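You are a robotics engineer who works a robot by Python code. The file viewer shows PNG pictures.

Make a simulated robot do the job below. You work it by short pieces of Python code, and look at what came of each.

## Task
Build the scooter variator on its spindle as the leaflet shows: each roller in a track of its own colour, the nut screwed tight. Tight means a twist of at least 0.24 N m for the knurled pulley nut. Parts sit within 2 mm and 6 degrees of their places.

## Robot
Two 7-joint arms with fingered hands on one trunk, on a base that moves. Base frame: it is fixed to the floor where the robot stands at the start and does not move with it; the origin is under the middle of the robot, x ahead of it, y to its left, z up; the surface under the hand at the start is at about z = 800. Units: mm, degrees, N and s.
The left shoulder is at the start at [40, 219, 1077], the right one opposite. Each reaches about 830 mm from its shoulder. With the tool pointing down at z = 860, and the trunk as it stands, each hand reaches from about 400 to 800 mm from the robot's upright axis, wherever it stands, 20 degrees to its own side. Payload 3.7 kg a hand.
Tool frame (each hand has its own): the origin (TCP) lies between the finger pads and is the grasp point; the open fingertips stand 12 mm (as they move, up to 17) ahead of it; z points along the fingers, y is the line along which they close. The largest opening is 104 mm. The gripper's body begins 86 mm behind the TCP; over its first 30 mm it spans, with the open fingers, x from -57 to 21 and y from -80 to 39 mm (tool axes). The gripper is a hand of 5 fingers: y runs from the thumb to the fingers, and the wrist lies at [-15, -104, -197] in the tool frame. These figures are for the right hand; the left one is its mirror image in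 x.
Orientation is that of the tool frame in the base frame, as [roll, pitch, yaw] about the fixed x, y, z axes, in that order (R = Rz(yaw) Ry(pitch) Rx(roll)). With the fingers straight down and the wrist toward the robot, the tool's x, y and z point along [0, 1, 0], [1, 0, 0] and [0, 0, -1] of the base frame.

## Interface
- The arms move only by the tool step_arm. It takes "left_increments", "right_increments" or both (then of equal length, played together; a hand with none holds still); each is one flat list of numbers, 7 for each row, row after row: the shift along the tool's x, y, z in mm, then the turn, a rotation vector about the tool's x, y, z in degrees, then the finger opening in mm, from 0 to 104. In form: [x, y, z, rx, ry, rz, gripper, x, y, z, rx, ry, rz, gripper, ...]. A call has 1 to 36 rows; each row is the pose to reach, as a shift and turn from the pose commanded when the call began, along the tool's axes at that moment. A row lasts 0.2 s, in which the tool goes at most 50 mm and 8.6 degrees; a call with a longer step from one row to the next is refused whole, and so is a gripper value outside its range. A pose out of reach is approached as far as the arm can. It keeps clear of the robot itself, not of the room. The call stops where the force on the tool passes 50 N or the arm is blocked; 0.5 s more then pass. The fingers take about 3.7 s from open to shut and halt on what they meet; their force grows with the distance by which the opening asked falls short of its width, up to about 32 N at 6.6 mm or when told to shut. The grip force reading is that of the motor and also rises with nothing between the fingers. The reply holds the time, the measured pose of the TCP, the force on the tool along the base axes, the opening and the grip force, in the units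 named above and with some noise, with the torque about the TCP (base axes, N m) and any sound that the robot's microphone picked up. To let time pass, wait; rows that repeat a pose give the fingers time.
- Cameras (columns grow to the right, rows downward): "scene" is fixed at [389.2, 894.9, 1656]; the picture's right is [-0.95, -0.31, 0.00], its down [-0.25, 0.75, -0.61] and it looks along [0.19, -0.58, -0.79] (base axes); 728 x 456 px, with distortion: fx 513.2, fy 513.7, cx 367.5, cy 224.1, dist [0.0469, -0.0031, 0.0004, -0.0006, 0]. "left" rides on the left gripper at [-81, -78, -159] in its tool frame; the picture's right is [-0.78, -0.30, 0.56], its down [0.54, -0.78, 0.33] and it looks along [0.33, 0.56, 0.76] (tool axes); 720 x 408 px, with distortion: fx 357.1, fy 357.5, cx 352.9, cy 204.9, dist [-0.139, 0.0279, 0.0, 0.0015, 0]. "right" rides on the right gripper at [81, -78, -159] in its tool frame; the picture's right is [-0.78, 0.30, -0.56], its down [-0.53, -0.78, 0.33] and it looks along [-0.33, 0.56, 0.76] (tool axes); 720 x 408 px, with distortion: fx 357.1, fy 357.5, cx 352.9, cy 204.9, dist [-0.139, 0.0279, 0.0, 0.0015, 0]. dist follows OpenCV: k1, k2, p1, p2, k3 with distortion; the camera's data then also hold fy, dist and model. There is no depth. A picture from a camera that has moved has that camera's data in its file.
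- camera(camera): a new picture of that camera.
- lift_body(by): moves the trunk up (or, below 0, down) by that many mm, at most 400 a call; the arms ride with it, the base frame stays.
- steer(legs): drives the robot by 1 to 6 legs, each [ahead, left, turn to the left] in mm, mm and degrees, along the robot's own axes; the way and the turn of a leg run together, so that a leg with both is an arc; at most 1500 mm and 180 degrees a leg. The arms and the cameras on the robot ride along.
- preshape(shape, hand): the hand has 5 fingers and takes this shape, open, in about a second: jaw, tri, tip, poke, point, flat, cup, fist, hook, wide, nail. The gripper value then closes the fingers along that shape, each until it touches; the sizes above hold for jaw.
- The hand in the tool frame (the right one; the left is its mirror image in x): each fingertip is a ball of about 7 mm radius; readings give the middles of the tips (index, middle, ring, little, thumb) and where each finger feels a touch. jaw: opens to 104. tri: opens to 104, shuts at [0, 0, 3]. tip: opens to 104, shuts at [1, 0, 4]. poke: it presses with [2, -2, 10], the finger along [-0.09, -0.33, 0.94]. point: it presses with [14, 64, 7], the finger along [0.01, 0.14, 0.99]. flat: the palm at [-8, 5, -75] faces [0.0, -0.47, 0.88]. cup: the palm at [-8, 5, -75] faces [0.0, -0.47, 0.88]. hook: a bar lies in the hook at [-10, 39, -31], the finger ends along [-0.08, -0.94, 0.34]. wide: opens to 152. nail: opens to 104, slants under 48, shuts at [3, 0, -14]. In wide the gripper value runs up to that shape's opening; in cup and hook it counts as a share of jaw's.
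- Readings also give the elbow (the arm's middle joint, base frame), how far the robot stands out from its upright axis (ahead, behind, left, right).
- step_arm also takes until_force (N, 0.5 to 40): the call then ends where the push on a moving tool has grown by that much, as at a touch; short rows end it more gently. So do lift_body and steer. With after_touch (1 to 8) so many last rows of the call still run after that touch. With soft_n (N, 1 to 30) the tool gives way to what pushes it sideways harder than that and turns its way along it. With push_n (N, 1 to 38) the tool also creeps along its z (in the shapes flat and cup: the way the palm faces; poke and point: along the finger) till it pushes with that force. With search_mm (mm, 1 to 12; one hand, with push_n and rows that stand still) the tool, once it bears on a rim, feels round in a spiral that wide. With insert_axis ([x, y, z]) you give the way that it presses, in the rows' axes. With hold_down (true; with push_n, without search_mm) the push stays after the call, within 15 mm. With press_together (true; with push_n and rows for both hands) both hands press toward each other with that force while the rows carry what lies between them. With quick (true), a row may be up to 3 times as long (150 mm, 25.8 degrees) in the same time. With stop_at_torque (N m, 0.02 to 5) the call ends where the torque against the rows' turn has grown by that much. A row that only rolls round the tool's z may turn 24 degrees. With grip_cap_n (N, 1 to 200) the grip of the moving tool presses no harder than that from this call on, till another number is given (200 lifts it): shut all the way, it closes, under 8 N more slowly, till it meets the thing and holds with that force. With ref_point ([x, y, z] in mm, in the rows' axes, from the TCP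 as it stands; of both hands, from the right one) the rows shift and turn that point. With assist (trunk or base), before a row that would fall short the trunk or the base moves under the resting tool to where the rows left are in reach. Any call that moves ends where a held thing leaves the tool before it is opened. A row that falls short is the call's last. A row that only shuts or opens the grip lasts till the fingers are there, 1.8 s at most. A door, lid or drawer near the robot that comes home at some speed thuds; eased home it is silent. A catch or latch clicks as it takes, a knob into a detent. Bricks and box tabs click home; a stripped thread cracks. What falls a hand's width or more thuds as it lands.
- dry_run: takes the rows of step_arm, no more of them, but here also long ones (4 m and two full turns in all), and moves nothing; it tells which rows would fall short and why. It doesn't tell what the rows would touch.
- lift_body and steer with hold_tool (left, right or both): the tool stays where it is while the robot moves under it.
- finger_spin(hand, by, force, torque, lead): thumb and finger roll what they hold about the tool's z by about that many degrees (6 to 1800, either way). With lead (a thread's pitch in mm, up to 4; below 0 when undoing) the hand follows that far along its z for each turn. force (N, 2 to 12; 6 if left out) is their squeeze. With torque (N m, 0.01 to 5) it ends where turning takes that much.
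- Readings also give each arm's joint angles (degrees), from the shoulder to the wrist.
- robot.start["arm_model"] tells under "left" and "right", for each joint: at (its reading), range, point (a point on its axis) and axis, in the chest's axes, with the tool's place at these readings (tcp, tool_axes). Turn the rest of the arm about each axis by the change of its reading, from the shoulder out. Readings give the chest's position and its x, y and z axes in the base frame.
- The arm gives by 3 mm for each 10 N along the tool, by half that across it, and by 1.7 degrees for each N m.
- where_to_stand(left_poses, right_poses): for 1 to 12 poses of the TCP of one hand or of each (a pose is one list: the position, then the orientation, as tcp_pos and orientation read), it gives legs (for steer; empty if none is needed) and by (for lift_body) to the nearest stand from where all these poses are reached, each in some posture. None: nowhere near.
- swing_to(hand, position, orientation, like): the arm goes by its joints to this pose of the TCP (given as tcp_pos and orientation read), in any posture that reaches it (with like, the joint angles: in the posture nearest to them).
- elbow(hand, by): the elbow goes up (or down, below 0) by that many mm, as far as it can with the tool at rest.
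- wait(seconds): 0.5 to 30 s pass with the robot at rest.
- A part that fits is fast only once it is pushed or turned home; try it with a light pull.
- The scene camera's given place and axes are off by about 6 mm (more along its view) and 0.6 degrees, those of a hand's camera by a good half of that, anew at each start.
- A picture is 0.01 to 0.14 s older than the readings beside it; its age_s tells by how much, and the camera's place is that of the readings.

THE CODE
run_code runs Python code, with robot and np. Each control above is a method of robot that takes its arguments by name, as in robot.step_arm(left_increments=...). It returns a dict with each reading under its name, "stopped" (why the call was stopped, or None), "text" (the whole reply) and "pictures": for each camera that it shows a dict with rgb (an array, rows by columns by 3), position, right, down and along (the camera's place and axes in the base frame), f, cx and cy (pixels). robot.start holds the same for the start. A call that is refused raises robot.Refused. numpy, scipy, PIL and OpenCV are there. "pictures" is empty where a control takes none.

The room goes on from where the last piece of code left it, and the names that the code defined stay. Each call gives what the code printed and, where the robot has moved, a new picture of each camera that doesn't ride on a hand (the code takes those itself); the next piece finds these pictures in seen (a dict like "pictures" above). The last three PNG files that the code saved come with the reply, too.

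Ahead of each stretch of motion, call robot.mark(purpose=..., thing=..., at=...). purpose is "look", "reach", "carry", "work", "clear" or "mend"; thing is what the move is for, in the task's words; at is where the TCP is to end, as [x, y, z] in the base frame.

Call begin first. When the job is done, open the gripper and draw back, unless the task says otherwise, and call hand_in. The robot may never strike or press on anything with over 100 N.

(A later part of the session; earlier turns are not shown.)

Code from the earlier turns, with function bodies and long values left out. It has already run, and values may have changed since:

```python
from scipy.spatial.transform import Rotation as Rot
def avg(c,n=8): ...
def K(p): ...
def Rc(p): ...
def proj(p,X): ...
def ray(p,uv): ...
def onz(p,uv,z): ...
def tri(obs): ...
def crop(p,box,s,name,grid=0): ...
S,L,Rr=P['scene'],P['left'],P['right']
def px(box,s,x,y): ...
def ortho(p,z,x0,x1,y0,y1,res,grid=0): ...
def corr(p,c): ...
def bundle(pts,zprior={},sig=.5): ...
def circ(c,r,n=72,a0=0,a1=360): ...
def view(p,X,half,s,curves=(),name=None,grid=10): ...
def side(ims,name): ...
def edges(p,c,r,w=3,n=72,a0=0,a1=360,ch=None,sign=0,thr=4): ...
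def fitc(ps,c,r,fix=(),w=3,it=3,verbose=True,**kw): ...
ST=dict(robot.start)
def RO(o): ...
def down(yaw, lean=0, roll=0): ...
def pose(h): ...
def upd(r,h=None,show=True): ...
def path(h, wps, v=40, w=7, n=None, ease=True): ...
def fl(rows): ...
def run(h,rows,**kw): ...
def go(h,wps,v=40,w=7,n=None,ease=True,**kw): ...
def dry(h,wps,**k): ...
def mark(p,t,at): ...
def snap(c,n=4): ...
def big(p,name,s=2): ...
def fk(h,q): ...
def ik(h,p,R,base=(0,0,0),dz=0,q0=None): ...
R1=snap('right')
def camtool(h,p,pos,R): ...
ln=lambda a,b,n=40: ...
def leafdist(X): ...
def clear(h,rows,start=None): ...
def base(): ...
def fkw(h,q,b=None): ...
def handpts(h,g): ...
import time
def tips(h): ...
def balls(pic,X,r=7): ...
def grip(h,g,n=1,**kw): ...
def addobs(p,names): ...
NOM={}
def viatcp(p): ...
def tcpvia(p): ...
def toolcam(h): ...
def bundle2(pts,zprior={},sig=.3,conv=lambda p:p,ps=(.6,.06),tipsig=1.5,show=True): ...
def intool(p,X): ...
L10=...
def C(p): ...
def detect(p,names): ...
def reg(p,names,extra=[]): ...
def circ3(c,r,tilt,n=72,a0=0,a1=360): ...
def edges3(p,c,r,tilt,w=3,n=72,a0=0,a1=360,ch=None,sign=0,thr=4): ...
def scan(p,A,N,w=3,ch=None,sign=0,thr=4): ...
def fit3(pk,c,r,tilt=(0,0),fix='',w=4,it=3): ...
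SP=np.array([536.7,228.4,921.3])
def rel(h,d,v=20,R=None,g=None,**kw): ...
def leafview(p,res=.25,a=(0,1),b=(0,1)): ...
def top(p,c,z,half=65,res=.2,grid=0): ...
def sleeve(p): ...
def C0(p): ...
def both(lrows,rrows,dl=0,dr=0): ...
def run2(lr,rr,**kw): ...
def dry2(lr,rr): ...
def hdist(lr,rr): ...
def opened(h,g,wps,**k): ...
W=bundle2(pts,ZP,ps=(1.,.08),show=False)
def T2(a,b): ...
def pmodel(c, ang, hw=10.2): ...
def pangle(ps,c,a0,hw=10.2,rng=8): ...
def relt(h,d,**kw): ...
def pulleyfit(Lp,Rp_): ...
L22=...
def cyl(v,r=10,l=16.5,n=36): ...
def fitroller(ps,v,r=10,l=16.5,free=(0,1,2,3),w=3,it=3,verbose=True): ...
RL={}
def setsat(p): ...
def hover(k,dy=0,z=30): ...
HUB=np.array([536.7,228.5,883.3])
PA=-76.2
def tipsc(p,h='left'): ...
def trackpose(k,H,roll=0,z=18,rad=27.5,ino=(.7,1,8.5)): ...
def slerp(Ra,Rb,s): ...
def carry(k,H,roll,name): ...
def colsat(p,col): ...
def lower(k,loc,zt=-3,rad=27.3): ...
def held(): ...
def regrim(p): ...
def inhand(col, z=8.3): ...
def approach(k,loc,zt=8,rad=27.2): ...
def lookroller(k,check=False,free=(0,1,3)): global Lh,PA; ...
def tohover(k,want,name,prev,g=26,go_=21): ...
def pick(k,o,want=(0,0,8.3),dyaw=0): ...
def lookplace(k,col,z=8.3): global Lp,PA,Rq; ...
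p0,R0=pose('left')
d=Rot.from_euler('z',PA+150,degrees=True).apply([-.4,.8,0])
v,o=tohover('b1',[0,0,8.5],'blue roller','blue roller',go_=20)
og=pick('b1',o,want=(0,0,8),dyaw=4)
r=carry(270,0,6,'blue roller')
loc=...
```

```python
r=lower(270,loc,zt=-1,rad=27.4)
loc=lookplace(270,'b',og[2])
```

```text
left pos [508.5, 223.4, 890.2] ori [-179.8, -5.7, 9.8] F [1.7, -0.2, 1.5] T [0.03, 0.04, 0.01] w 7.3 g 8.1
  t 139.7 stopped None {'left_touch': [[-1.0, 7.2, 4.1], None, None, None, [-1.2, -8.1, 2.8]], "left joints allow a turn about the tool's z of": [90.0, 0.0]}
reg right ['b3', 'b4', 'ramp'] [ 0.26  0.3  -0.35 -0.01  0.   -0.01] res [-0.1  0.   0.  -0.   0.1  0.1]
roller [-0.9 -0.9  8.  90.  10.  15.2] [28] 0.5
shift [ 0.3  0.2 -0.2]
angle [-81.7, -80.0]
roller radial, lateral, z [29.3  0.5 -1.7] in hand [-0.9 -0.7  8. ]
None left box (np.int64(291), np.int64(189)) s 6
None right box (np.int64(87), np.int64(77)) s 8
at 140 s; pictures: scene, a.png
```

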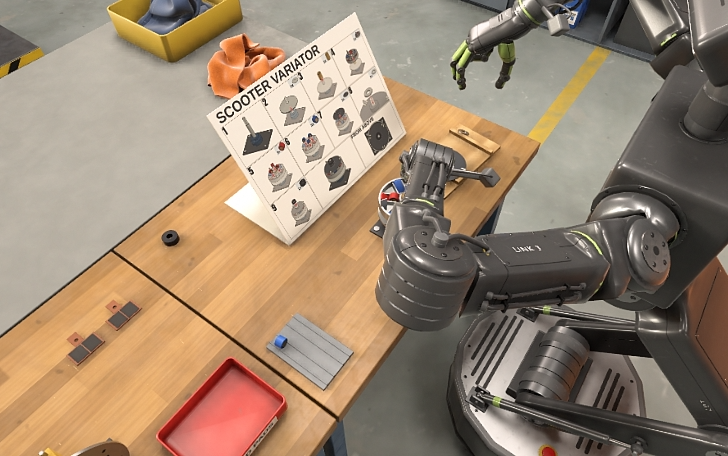

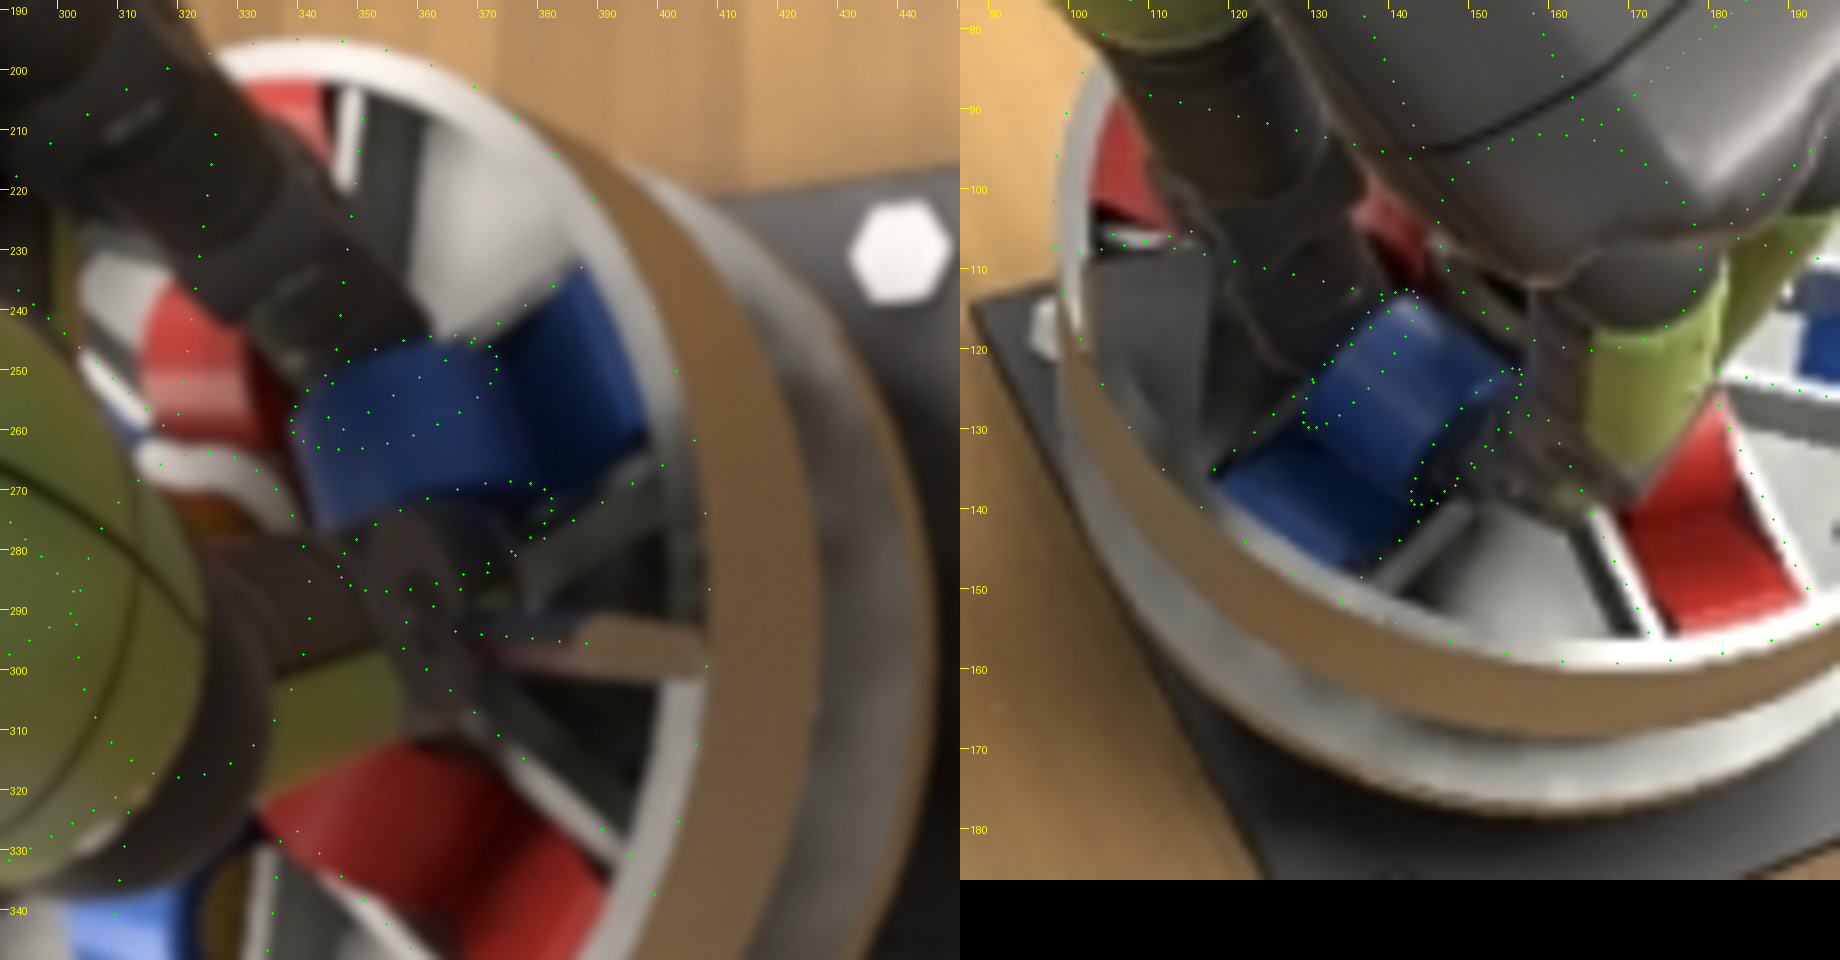

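```python
RL['b2'][3]=-13; RL['b2'][2]=814.3
def held(): return 5<ST['left_width']<17 and ST['left_grasp_force']>3
v,o=tohover('b2',[0,0,8.5],'blue roller','blue roller',go_=20)
```

```text
left pos [508.4, 223.6, 890.3] ori [-179.8, -5.7, 9.8] F [0.3, 0.6, 0.3] T [-0.01, -0.01, -0.01] w 21.0 g 0.1
  t 141.0 stopped None {'left_mean force': [0.62, -0.42, 0.54], 'left_touch': [None, None, None, None, [-7.0, -23.4, -8.1]], 'right_mean force': [0.01, 0.11, 0.05], "left joints allow a turn about the tool's z of": [90.0, 0.0]}
14 every row is in reach
left pos [669.1, 562.0, 849.8] ori [179.7, 0.0, 77.1] F [-0.2, -0.2, 0.5] T [0.02, -0.01, -0.02] w 26.1 g 0.1
  t 144.9 stopped None {"left joints allow a turn about the tool's z of": [100.0, -170.0]}
[-32.3, 85.0, 30.6, 101.8, 75.9, -52.9, 15.9]
roller [668.6 561.7 814.3  -9.1  10.   15. ] [50] 0.21
in tool [ 0.9 -1.4 33.3] yaw diff 3.8
None left box (np.int64(321), np.int64(217)) s 7
reg right ['b3', 'b4', 'ramp'] [-0.56  1.01 -0.34 -0.04 -0.03 -0.02] res [-0.   0.  -0.1  0.1  0.   0. ]
pulley angle [-80.5]
None right box (np.int64(89), np.int64(32)) s 6
at 145 s; pictures: scene, a.png
```

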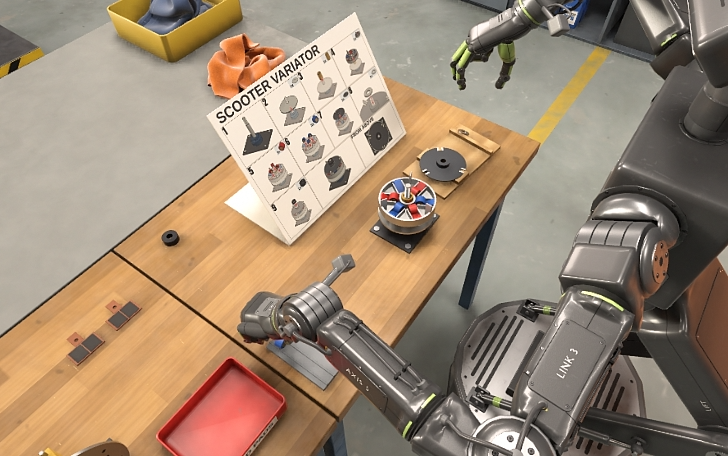

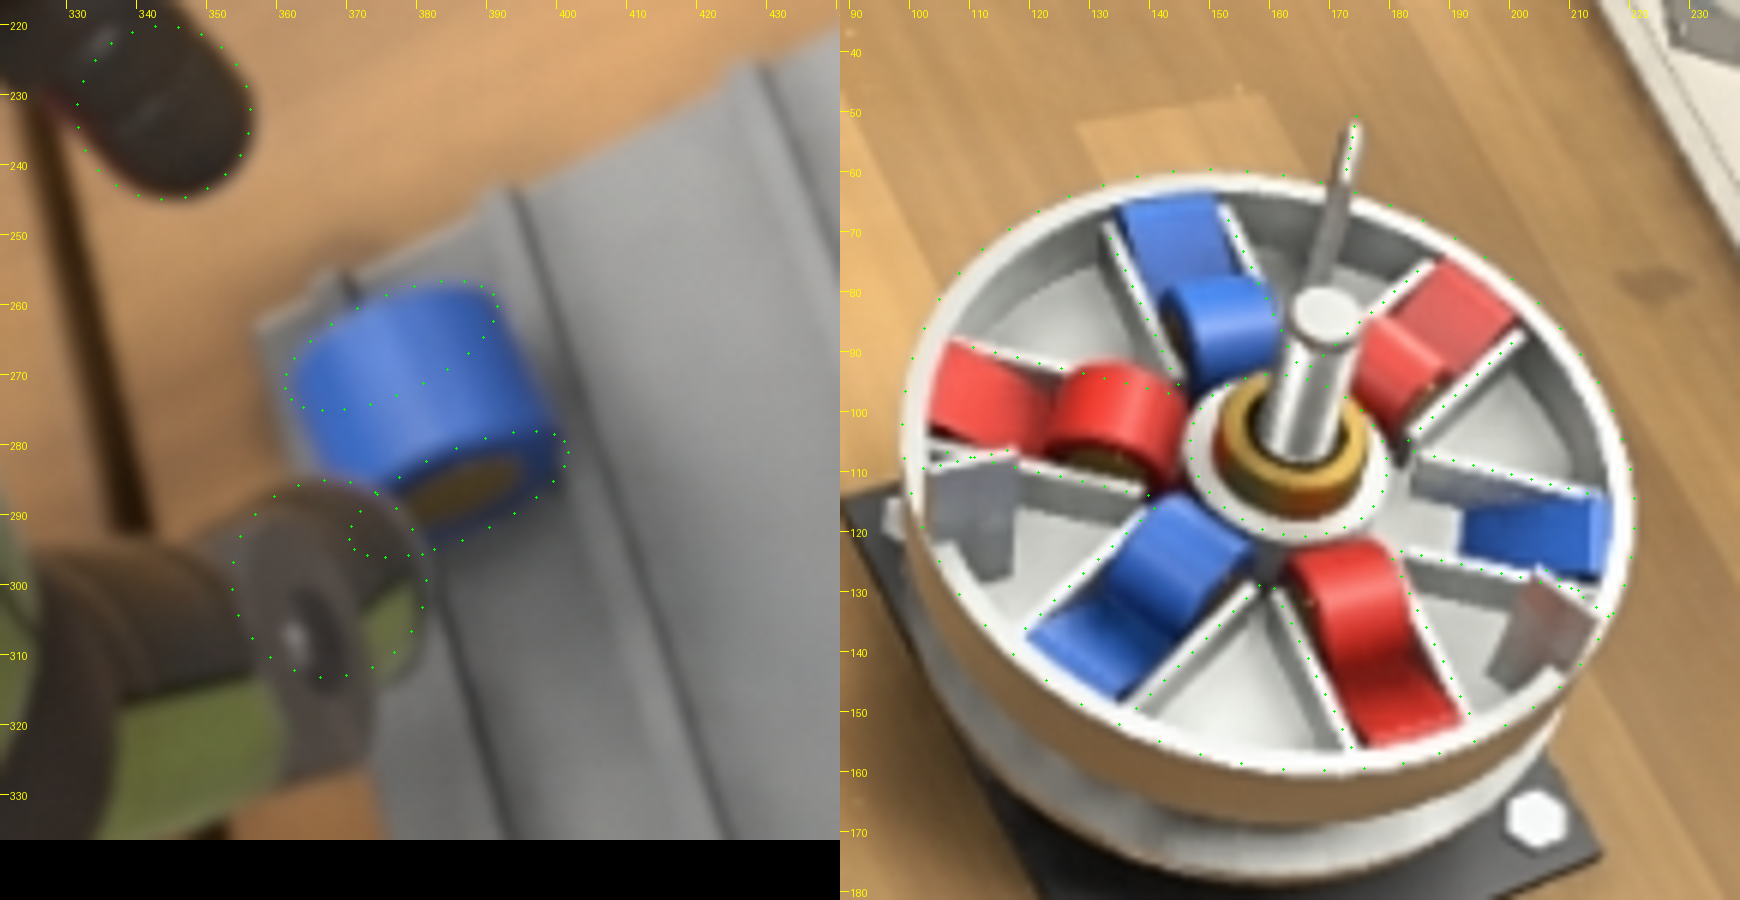

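```python
og=pick('b2',o,want=(0,0,8.3),dyaw=2.5)
r=carry(30,-60,0,'blue roller')
if not r['stopped']: loc=lookplace(30,'b',og[2])
```

```text
left pos [667.7, 563.2, 824.5] ori [180.0, 0.3, 79.3] F [-0.7, 0.2, 0.2] T [0.0, 0.02, -0.01] w 26.1 g 0.0
  t 146.2 stopped None {"left joints allow a turn about the tool's z of": [90.0, -160.0]}
roller [668.9 563.7 814.3 -10.5  10.   15. ] [54] 0.31
in tool [ 1.5  0.8 10.2] yaw diff 0.2
None left box (np.int64(298), np.int64(206)) s 7
left pos [667.6, 563.4, 824.5] ori [180.0, 0.3, 79.4] F [-0.3, 0.6, 0.0] T [-0.01, 0.0, -0.01] w 11.9 g 8.1
  t 147.7 stopped None {'left_mean force': [-0.24, 0.0, 0.08], 'left_touch': [[-1.0, 6.5, 3.5], None, None, None, [-1.9, -8.5, 2.3]], 'right_mean force': [-0.12, 0.09, 0.03], "left joints allow a turn about the tool's z of": [90.0, -160.0]}
23 every row is in reach
left pos [554.3, 205.8, 908.0] ori [-179.9, 0.0, -50.0] F [-0.1, 0.8, 0.5] T [0.02, 0.01, 0.03] w 8.6 g 7.8
  t 153.6 stopped None {'left_touch': [[-1.4, 7.1, 3.7], None, None, None, [-1.1, -8.3, 2.9]], "left joints allow a turn about the tool's z of": [0.0, -70.0]}
[-66.4, 144.0, 59.3, 88.7, 148.3, -71.5, -90.3]
reg right ['b3', 'b4', 'ramp'] [-0.39 -0.7  -0.51  0.03 -0.03  0.  ] res [-0.1 -0.  -0.1 -0.   0.1 -0. ]
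roller [ 1.5 -1.2 10.2 90.  10.  15.2] [38] 0.38
shift [-0.6 -0.7 -1.1]
angle [-79.9, -80.8]
roller radial, lateral, z [31.1 -1.8 13.3] in hand [ 1.5 -0.9 10.2]
None left box (np.int64(289), np.int64(192)) s 6
None right box (np.int64(140), np.int64(59)) s 8
at 154 s; pictures: scene, a.png
```

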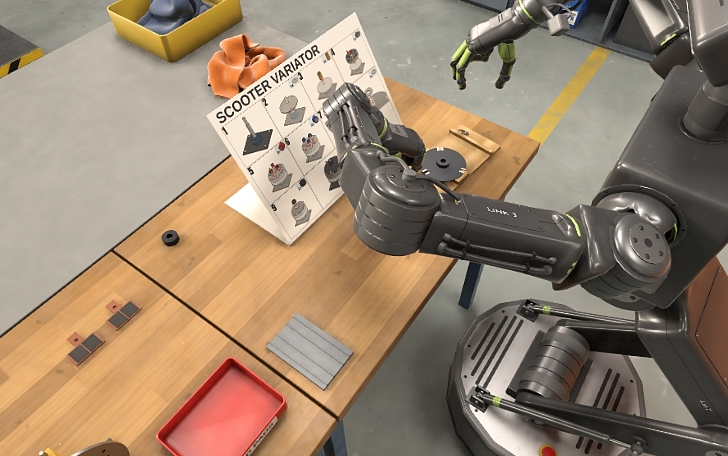

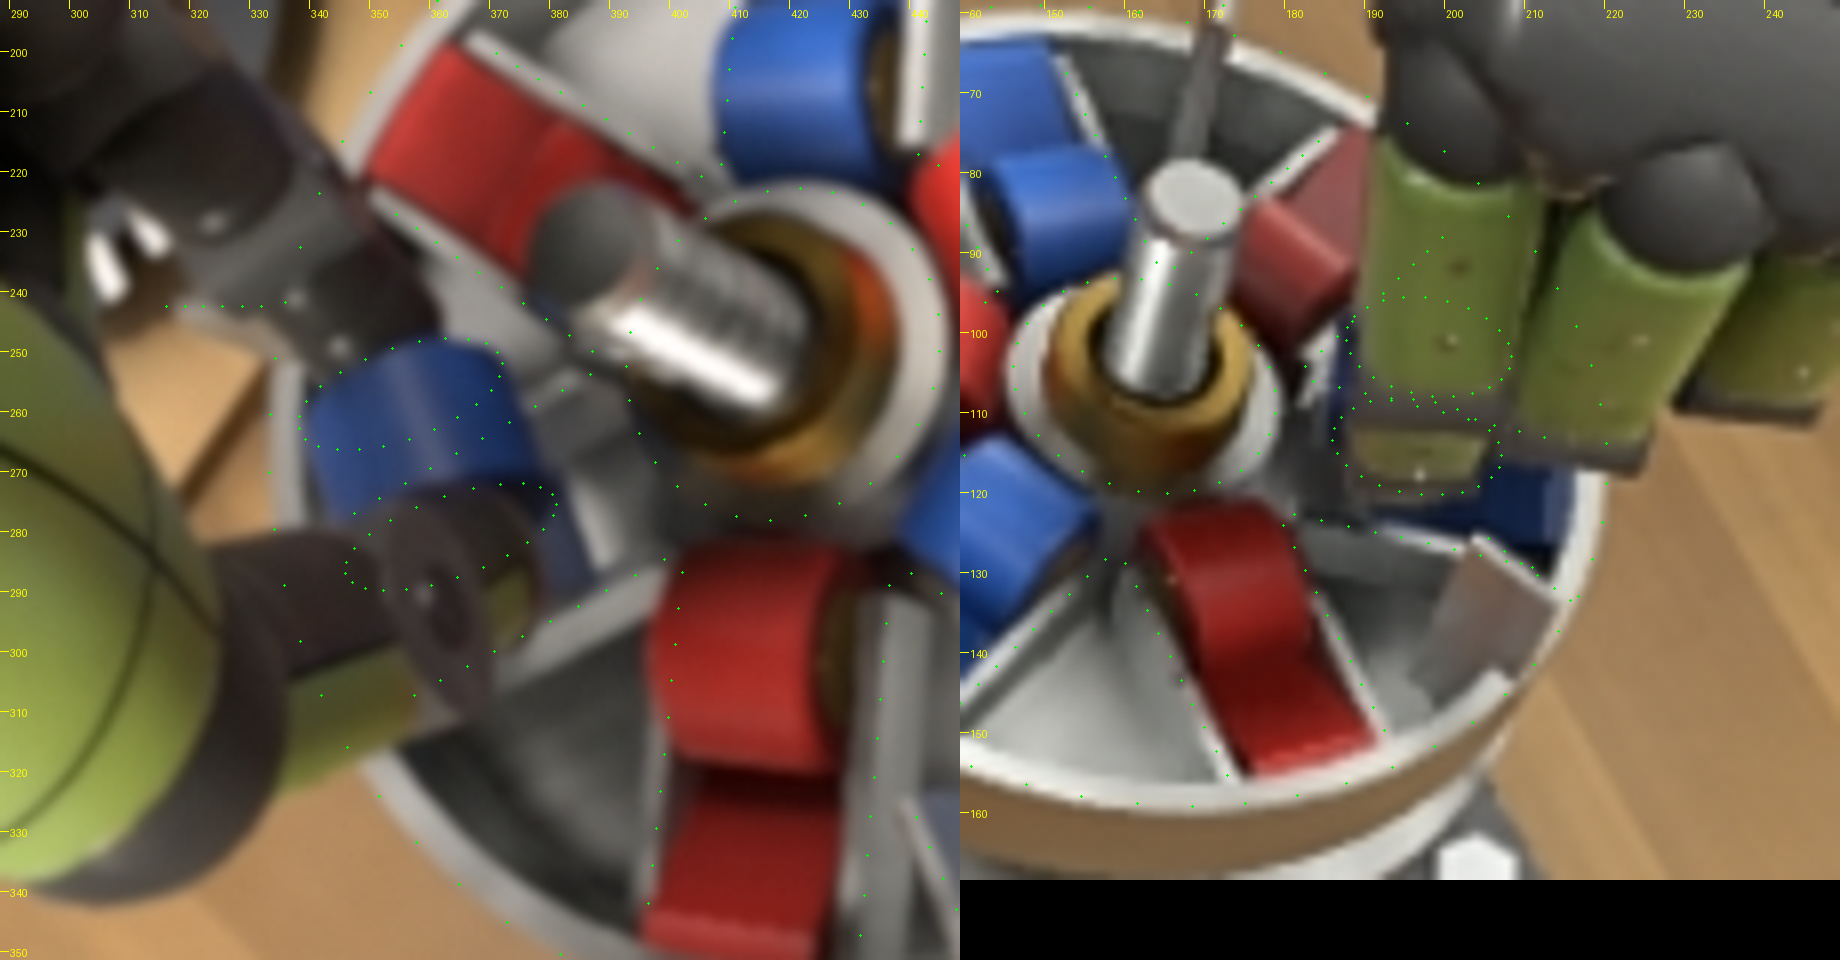

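```python
d=Rot.from_euler('z',PA+30,degrees=True).apply([-2.8,1.4,-14.5])
dry('left',[(pose('left')[0]+d,None,None)],v=5)
approach(30,loc*[1,.8,1],zt=7.5,rad=28.2)
loc=lookplace(30,'b',9.7)
if abs(loc[1])<2.2 and abs(loc[0]-27.5)<2.8:
    r=lower(30,loc*[1,.8,1],zt=-1.5,rad=27.6)
    loc=lookplace(30,'b',9.7)
```

```text
5 rows: every row is in reach
left fingertips at the last pose, as now bent (base frame): [[544.0, 204.0, 889.0], [560.0, 206.0, 953.0], [572.0, 194.0, 960.0], [581.0, 186.0, 965.0], [563.0, 220.0, 891.0]]
left pos [553.8, 210.6, 901.9] ori [-179.9, 0.0, -50.0] F [0.2, 0.4, -1.1] T [0.0, -0.01, -0.01] w 8.6 g 7.6
  t 154.4 stopped None {'left_touch': [[-0.9, 7.5, 4.0], None, None, None, [-1.2, -7.5, 2.1]], "left joints allow a turn about the tool's z of": [0.0, -70.0]}
reg right ['b3', 'b4', 'ramp'] [-0.4  -0.68 -0.41  0.03 -0.03  0.  ] res [-0.1  0.  -0.1 -0.1  0.1 -0. ]
roller [ 1.4 -1.4  9.7 90.  10.  15.2] [34] 0.25
shift [-0.5  0.4 -0.7]
angle [-80.0, -80.8]
roller radial, lateral, z [26.4  1.3  8.3] in hand [ 1.4 -0.7  9.7]
None left box (np.int64(288), np.int64(192)) s 6
None right box (np.int64(135), np.int64(58)) s 8
left pos [552.9, 209.8, 892.0] ori [-180.0, 0.0, -50.0] F [-0.3, -0.1, 0.8] T [0.02, 0.01, -0.01] w 8.5 g 8.0
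  t 155.4 stopped None {'left_touch': [[-1.2, 7.0, 3.2], None, None, None, [-1.2, -8.4, 2.4]], "left joints allow a turn about the tool's z of": [0.0, -70.0]}
reg right ['b3', 'b4', 'ramp'] [-0.42 -0.64 -0.43  0.03 -0.03  0.  ] res [-0.1 -0.  -0.1 -0.   0.1 -0. ]
roller [ 1.2 -0.6  9.7 90.  10.  15.2] [34] 0.44
shift [-2.1  0.   1.4]
angle [-78.6, -79.8]
roller radial, lateral, z [27.  -0.8 -1.1] in hand [ 1.2 -0.6  9.7]
None left box (np.int64(289), np.int64(192)) s 6
None right box (np.int64(133), np.int64(64)) s 8
at 156 s; pictures: scene, a.png
```

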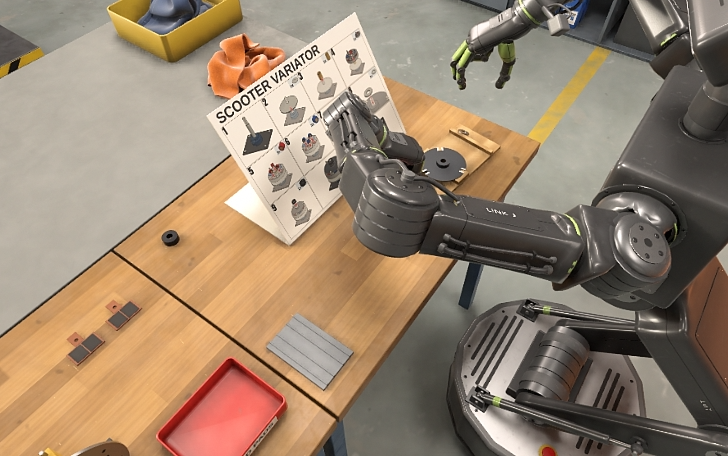

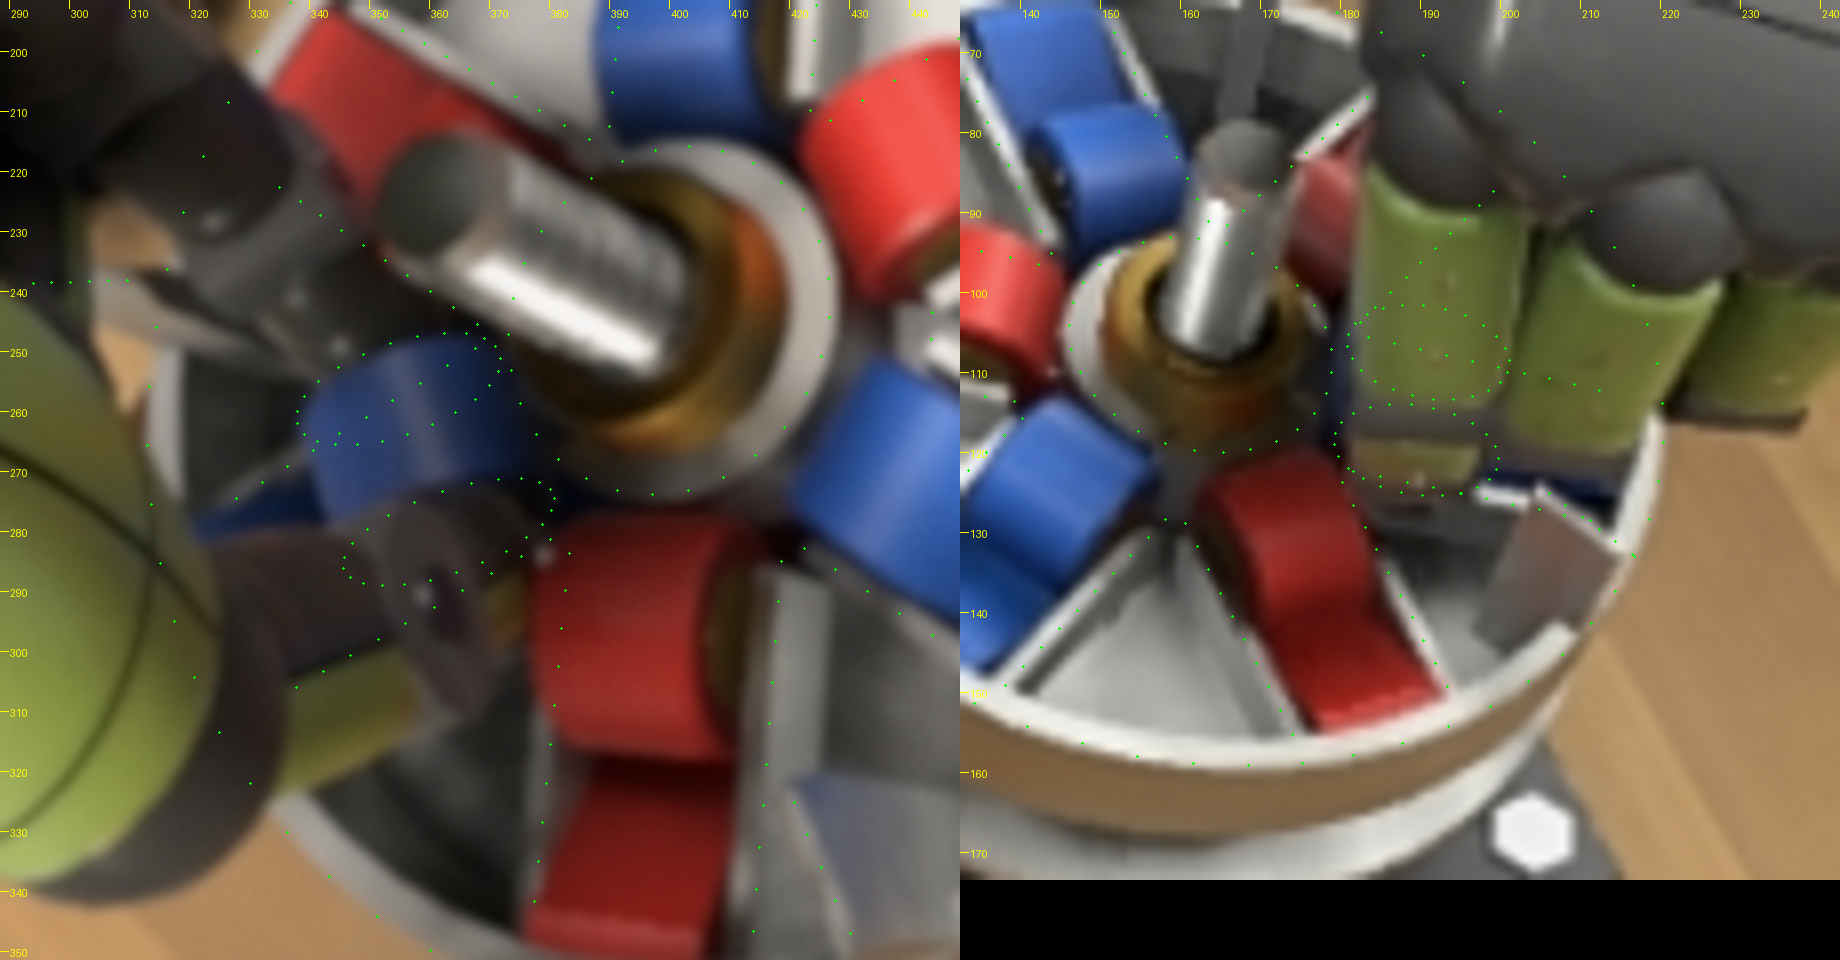

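```python
RP=W['ramp'].copy()
print('hole',fitc([L10,L22,Rq,R1],RP,6.3,sign=1,ch=[0,0,1],w=2))
print('rim',fitc([L10,L22,Rq,R1],RP-[0,0,10],52.6,ch=[1,0,-1],sign=1))
print('hub top',fitc([L10,L22],RP,15,fix='xyz',sign=-1,a0=50,a1=170,w=3))
print('hub foot',fitc([L10,L22],RP-[0,0,8],15,fix='xyr',sign=1,a0=70,a1=150,w=3))
cs=[circ(RP,15,30),circ(RP-[0,0,8],15,30),circ(RP-[0,0,10],52.6)]
side([view(L10,RP,75,7,cs),top(Rq,RP,821,60,.15)],'a.png')
WS=W['washer']
side([view(L22,WS,25,12),view(R1,WS,25,12),view(S,WS,12,25)],'b.png')
def fakecam(h,t,R):
    q=dict(toolcam(h)); q['position']=np.array(t)+R.apply(NOM[h][0]); q['right'],q['down'],q['along']=(R*NOM[h][1]).as_matrix().T; q['d']=np.zeros(6); return q
for t,y in (([590,430,990],60),([600,410,970],60),([620,410,980],50)):
    q=fakecam('left',t,down(y)); uv=proj(q,np.vstack([circ([*SP[:2],z],58) for z in (885,950)])); print(t,y,uv.min(0).round(),uv.max(0).round(),q['position'].round())
```

```text
[500.26  49.55 829.41   6.09] n [72, 72, 72, 72] mad 0.2
hole [500.26222154  49.55312821 829.41217487   6.0886252 ]
[500.18  49.67 819.45  53.21] n [71, 71, 71, 54] mad 0.21
rim [500.18453925  49.67376425 819.45367475  53.20811426]
[500.2   49.69 829.97  15.49] n [72, 72] mad 0.18
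hub top [500.2039845   49.6873743  829.97089211  15.49426594]
[500.2   49.69 821.07  15.  ] n [72, 72] mad 0.19
hub foot [500.2039845   49.6873743  821.07412747  15.        ]
None left box (np.int64(460), np.int64(20)) s 7
None left box (np.int64(537), np.int64(-22)) s 12
None right box (np.int64(147), np.int64(311)) s 12
None scene box (np.int64(451), np.int64(120)) s 25
[590, 430, 990] 60 [534. -43.] [773. 167.] [ 482.  399. 1149.]
[600, 410, 970] 60 [528. -47.] [809. 187.] [ 492.  379. 1129.]
[620, 410, 980] 50 [521. -47.] [765. 170.] [ 508.  398. 1139.]
at 156 s; pictures: a.png, b.png
```

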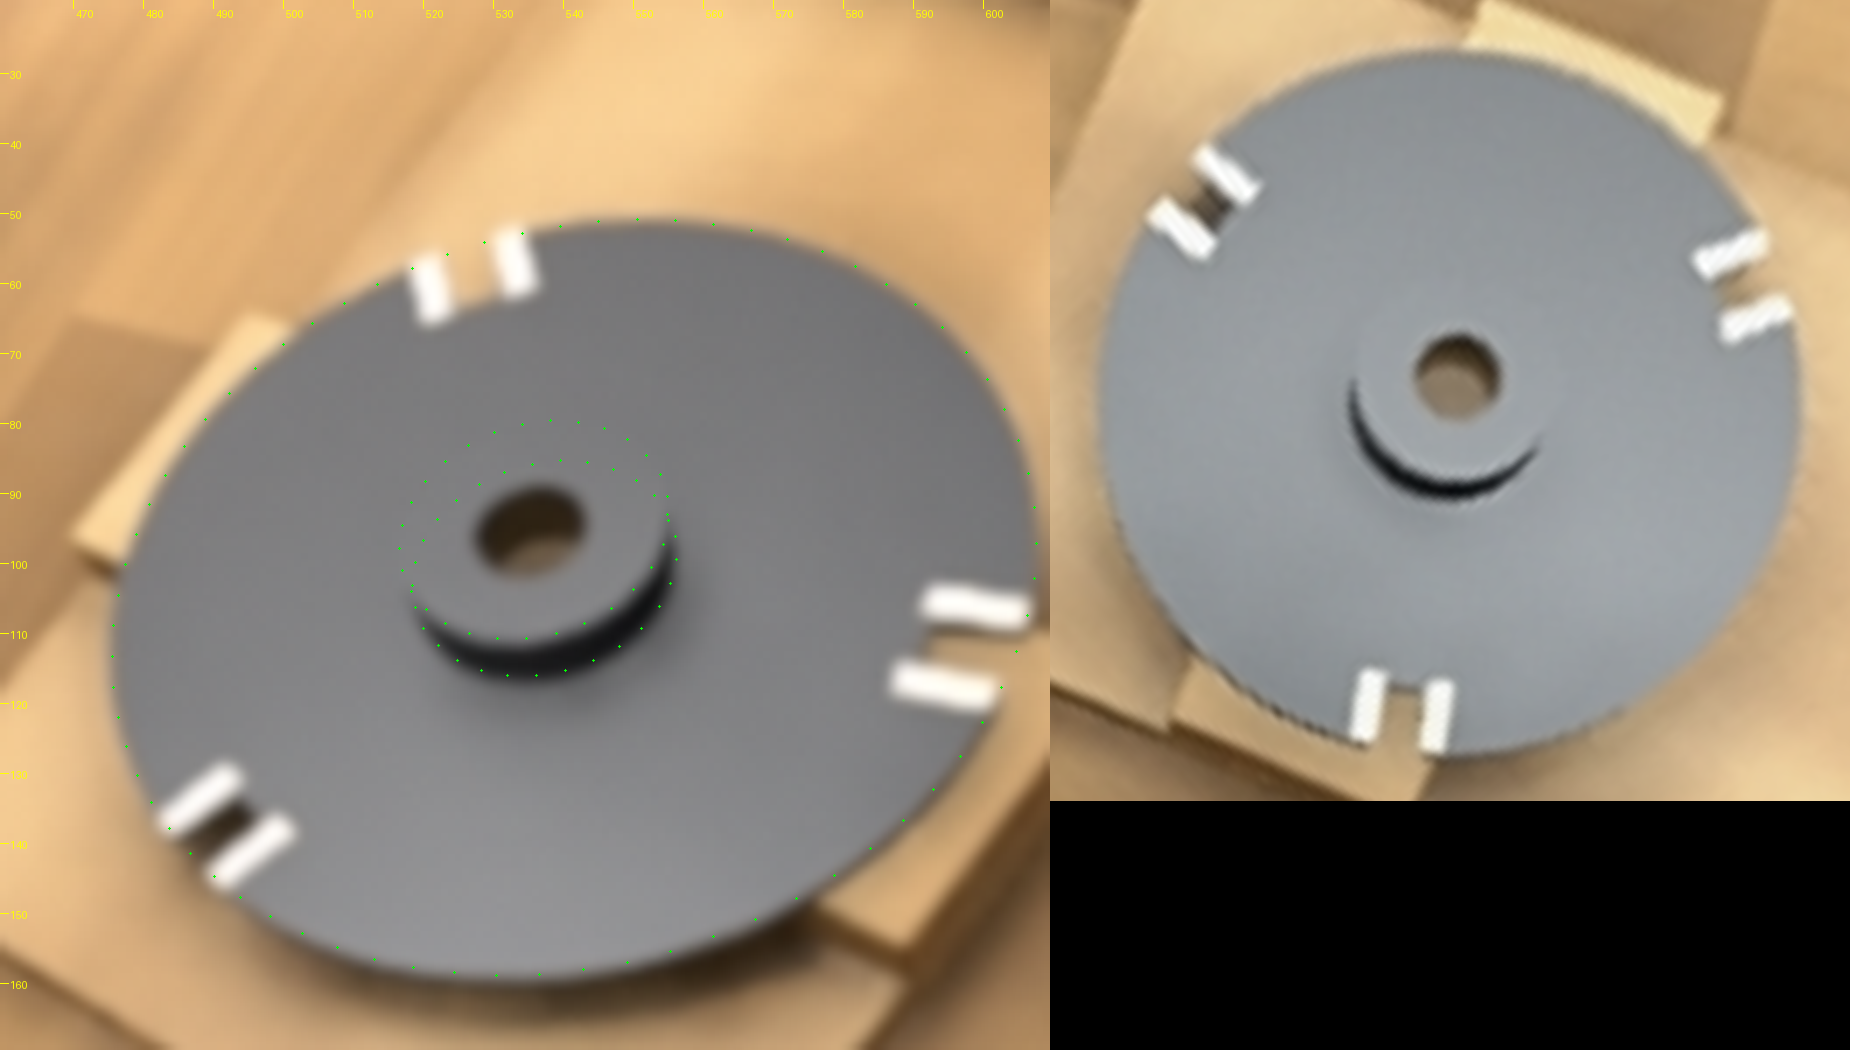

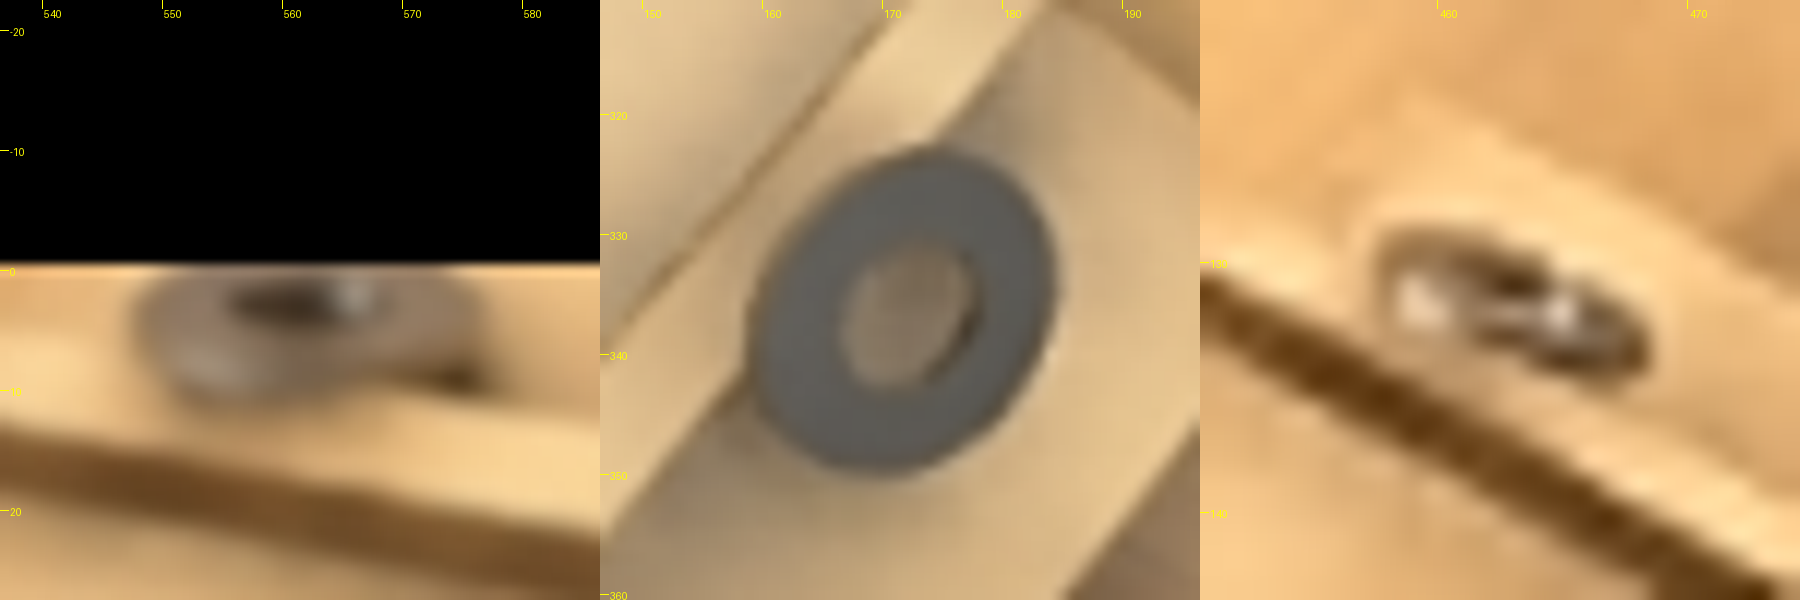

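```python
for t,y in (([600,400,1010],35),([590,390,1020],30),([580,385,1010],25),([570,380,1020],35)):
    q=fakecam('left',t,down(y)); uv=proj(q,np.vstack([circ([*SP[:2],z],56) for z in (885,940)])); print(t,y,uv.min(0).round(),uv.max(0).round(),q['position'].round())
RP=np.array([500.2,49.6,829.6])
mark('clear','blue roller',[585,390,1020]); grip('left',20)
p0,R0=pose('left')
lr=path('left',[(p0+[0,1,50],None,None),(p0+[15,80,105],down(-15),35),([585,390,1020],down(25),46)],v=40)
Rg=down(103); rr=path('right',[(RP+[0,0,34],Rg,44)],v=30)
lr,rr=both(lr,rr,0,5); print(hdist(lr,rr).min(),clear('left',lr).min())
if dry2(lr,rr):
    mark('reach','ramp plate',RP+[0,0,3])
    run2(lr,rr); time.sleep(.3); print(ST['right_fingertips'])
    L30=snap('left',2); R30=snap('right',2); big(L30,'a.png'); regrim(L30); print(pangle([L30],HUB,PA))
    c=fitc([R30],RP,6.3,fix='z',sign=1,ch=[0,0,1],w=5); o=intool(R30,c[:3]); print(o)
    print(fitc([R30],RP-[0,0,10],53.2,fix='r',ch=[1,0,-1],sign=1,w=5))
    side([view(R30,RP,100,4,[circ(c[:3],15.5,30),circ(c[:3]-[0,0,8],15.5,30)]+balls(R30,tipsc(R30,'right')[[0,1,4]])),view(L30,HUB,90,5,pmodel(HUB,PA))],'b.png')
```

```text
[600, 400, 1010] 35 [453.   9.] [608. 166.] [ 489.  418. 1169.]
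[590, 390, 1020] 30 [429.  30.] [577. 178.] [ 481.  417. 1179.]
[580, 385, 1010] 25 [399.  31.] [546. 178.] [ 473.  422. 1169.]
[570, 380, 1020] 35 [421.  44.] [569. 193.] [ 459.  398. 1179.]
left pos [553.2, 209.8, 892.4] ori [-179.9, 0.0, -50.0] F [0.6, -1.0, -0.3] T [0.01, -0.03, 0.01] w 16.4 g 0.1
  t 156.7 stopped None {'left_mean force': [0.15, 0.14, 0.1], 'left_touch': [[-6.8, 20.5, 4.5], None, None, None, None], 'right_mean force': [-0.38, -0.42, 0.01], "left joints allow a turn about the tool's z of": [0.0, -70.0]}
99.0 146.0
14 every row is in reach
left fingertips at the last pose, as now bent (base frame): [[592.0, 373.0, 1016.0], [592.0, 394.0, 1080.0], [606.0, 403.0, 1087.0], [616.0, 410.0, 1092.0], [578.0, 405.0, 1018.0]]
right fingertips at the last pose, as now bent (base frame): [[532.0, 68.0, 859.0], [536.0, 51.0, 859.0], [499.0, 25.0, 918.0], [501.0, 13.0, 925.0], [466.0, 43.0, 860.0]]
left pos [587.9, 389.6, 1021.7] ori [-180.0, 0.1, 24.5] F [0.4, 0.4, -0.6] T [-0.01, -0.04, 0.0] w 44.9 g 0.0
right pos [501.4, 51.3, 863.6] ori [-179.9, 0.0, 103.0] F [0.2, -1.1, 0.6] T [0.0, 0.02, -0.04] w 43.3 g 0.1
  t 160.6 stopped None {"left joints allow a turn about the tool's z of": [140.0, -180.0], "right joints allow a turn about the tool's z of": [320.0, -30.0]}
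[[9.1, 29.2, 5.0], [-8.7, 29.0, 3.8], [-24.4, -6.9, -55.3], [-36.5, -8.2, -61.8], [0.2, -30.2, 3.4]]
shift [-0.7 -2.2 -1.1]
[-79.6]
[500.59  49.57 829.6    6.36] n [72] mad 0.06
[-1.94418361  0.36872507 33.30703323]
[500.54  49.56 819.85  53.2 ] n [54] mad 0.11
[500.54466045  49.55714034 819.8481361   53.2       ]
None right box (np.int64(221), np.int64(182)) s 4
None left box (np.int64(397), np.int64(28)) s 5
at 161 s; pictures: scene, a.png, b.png
```

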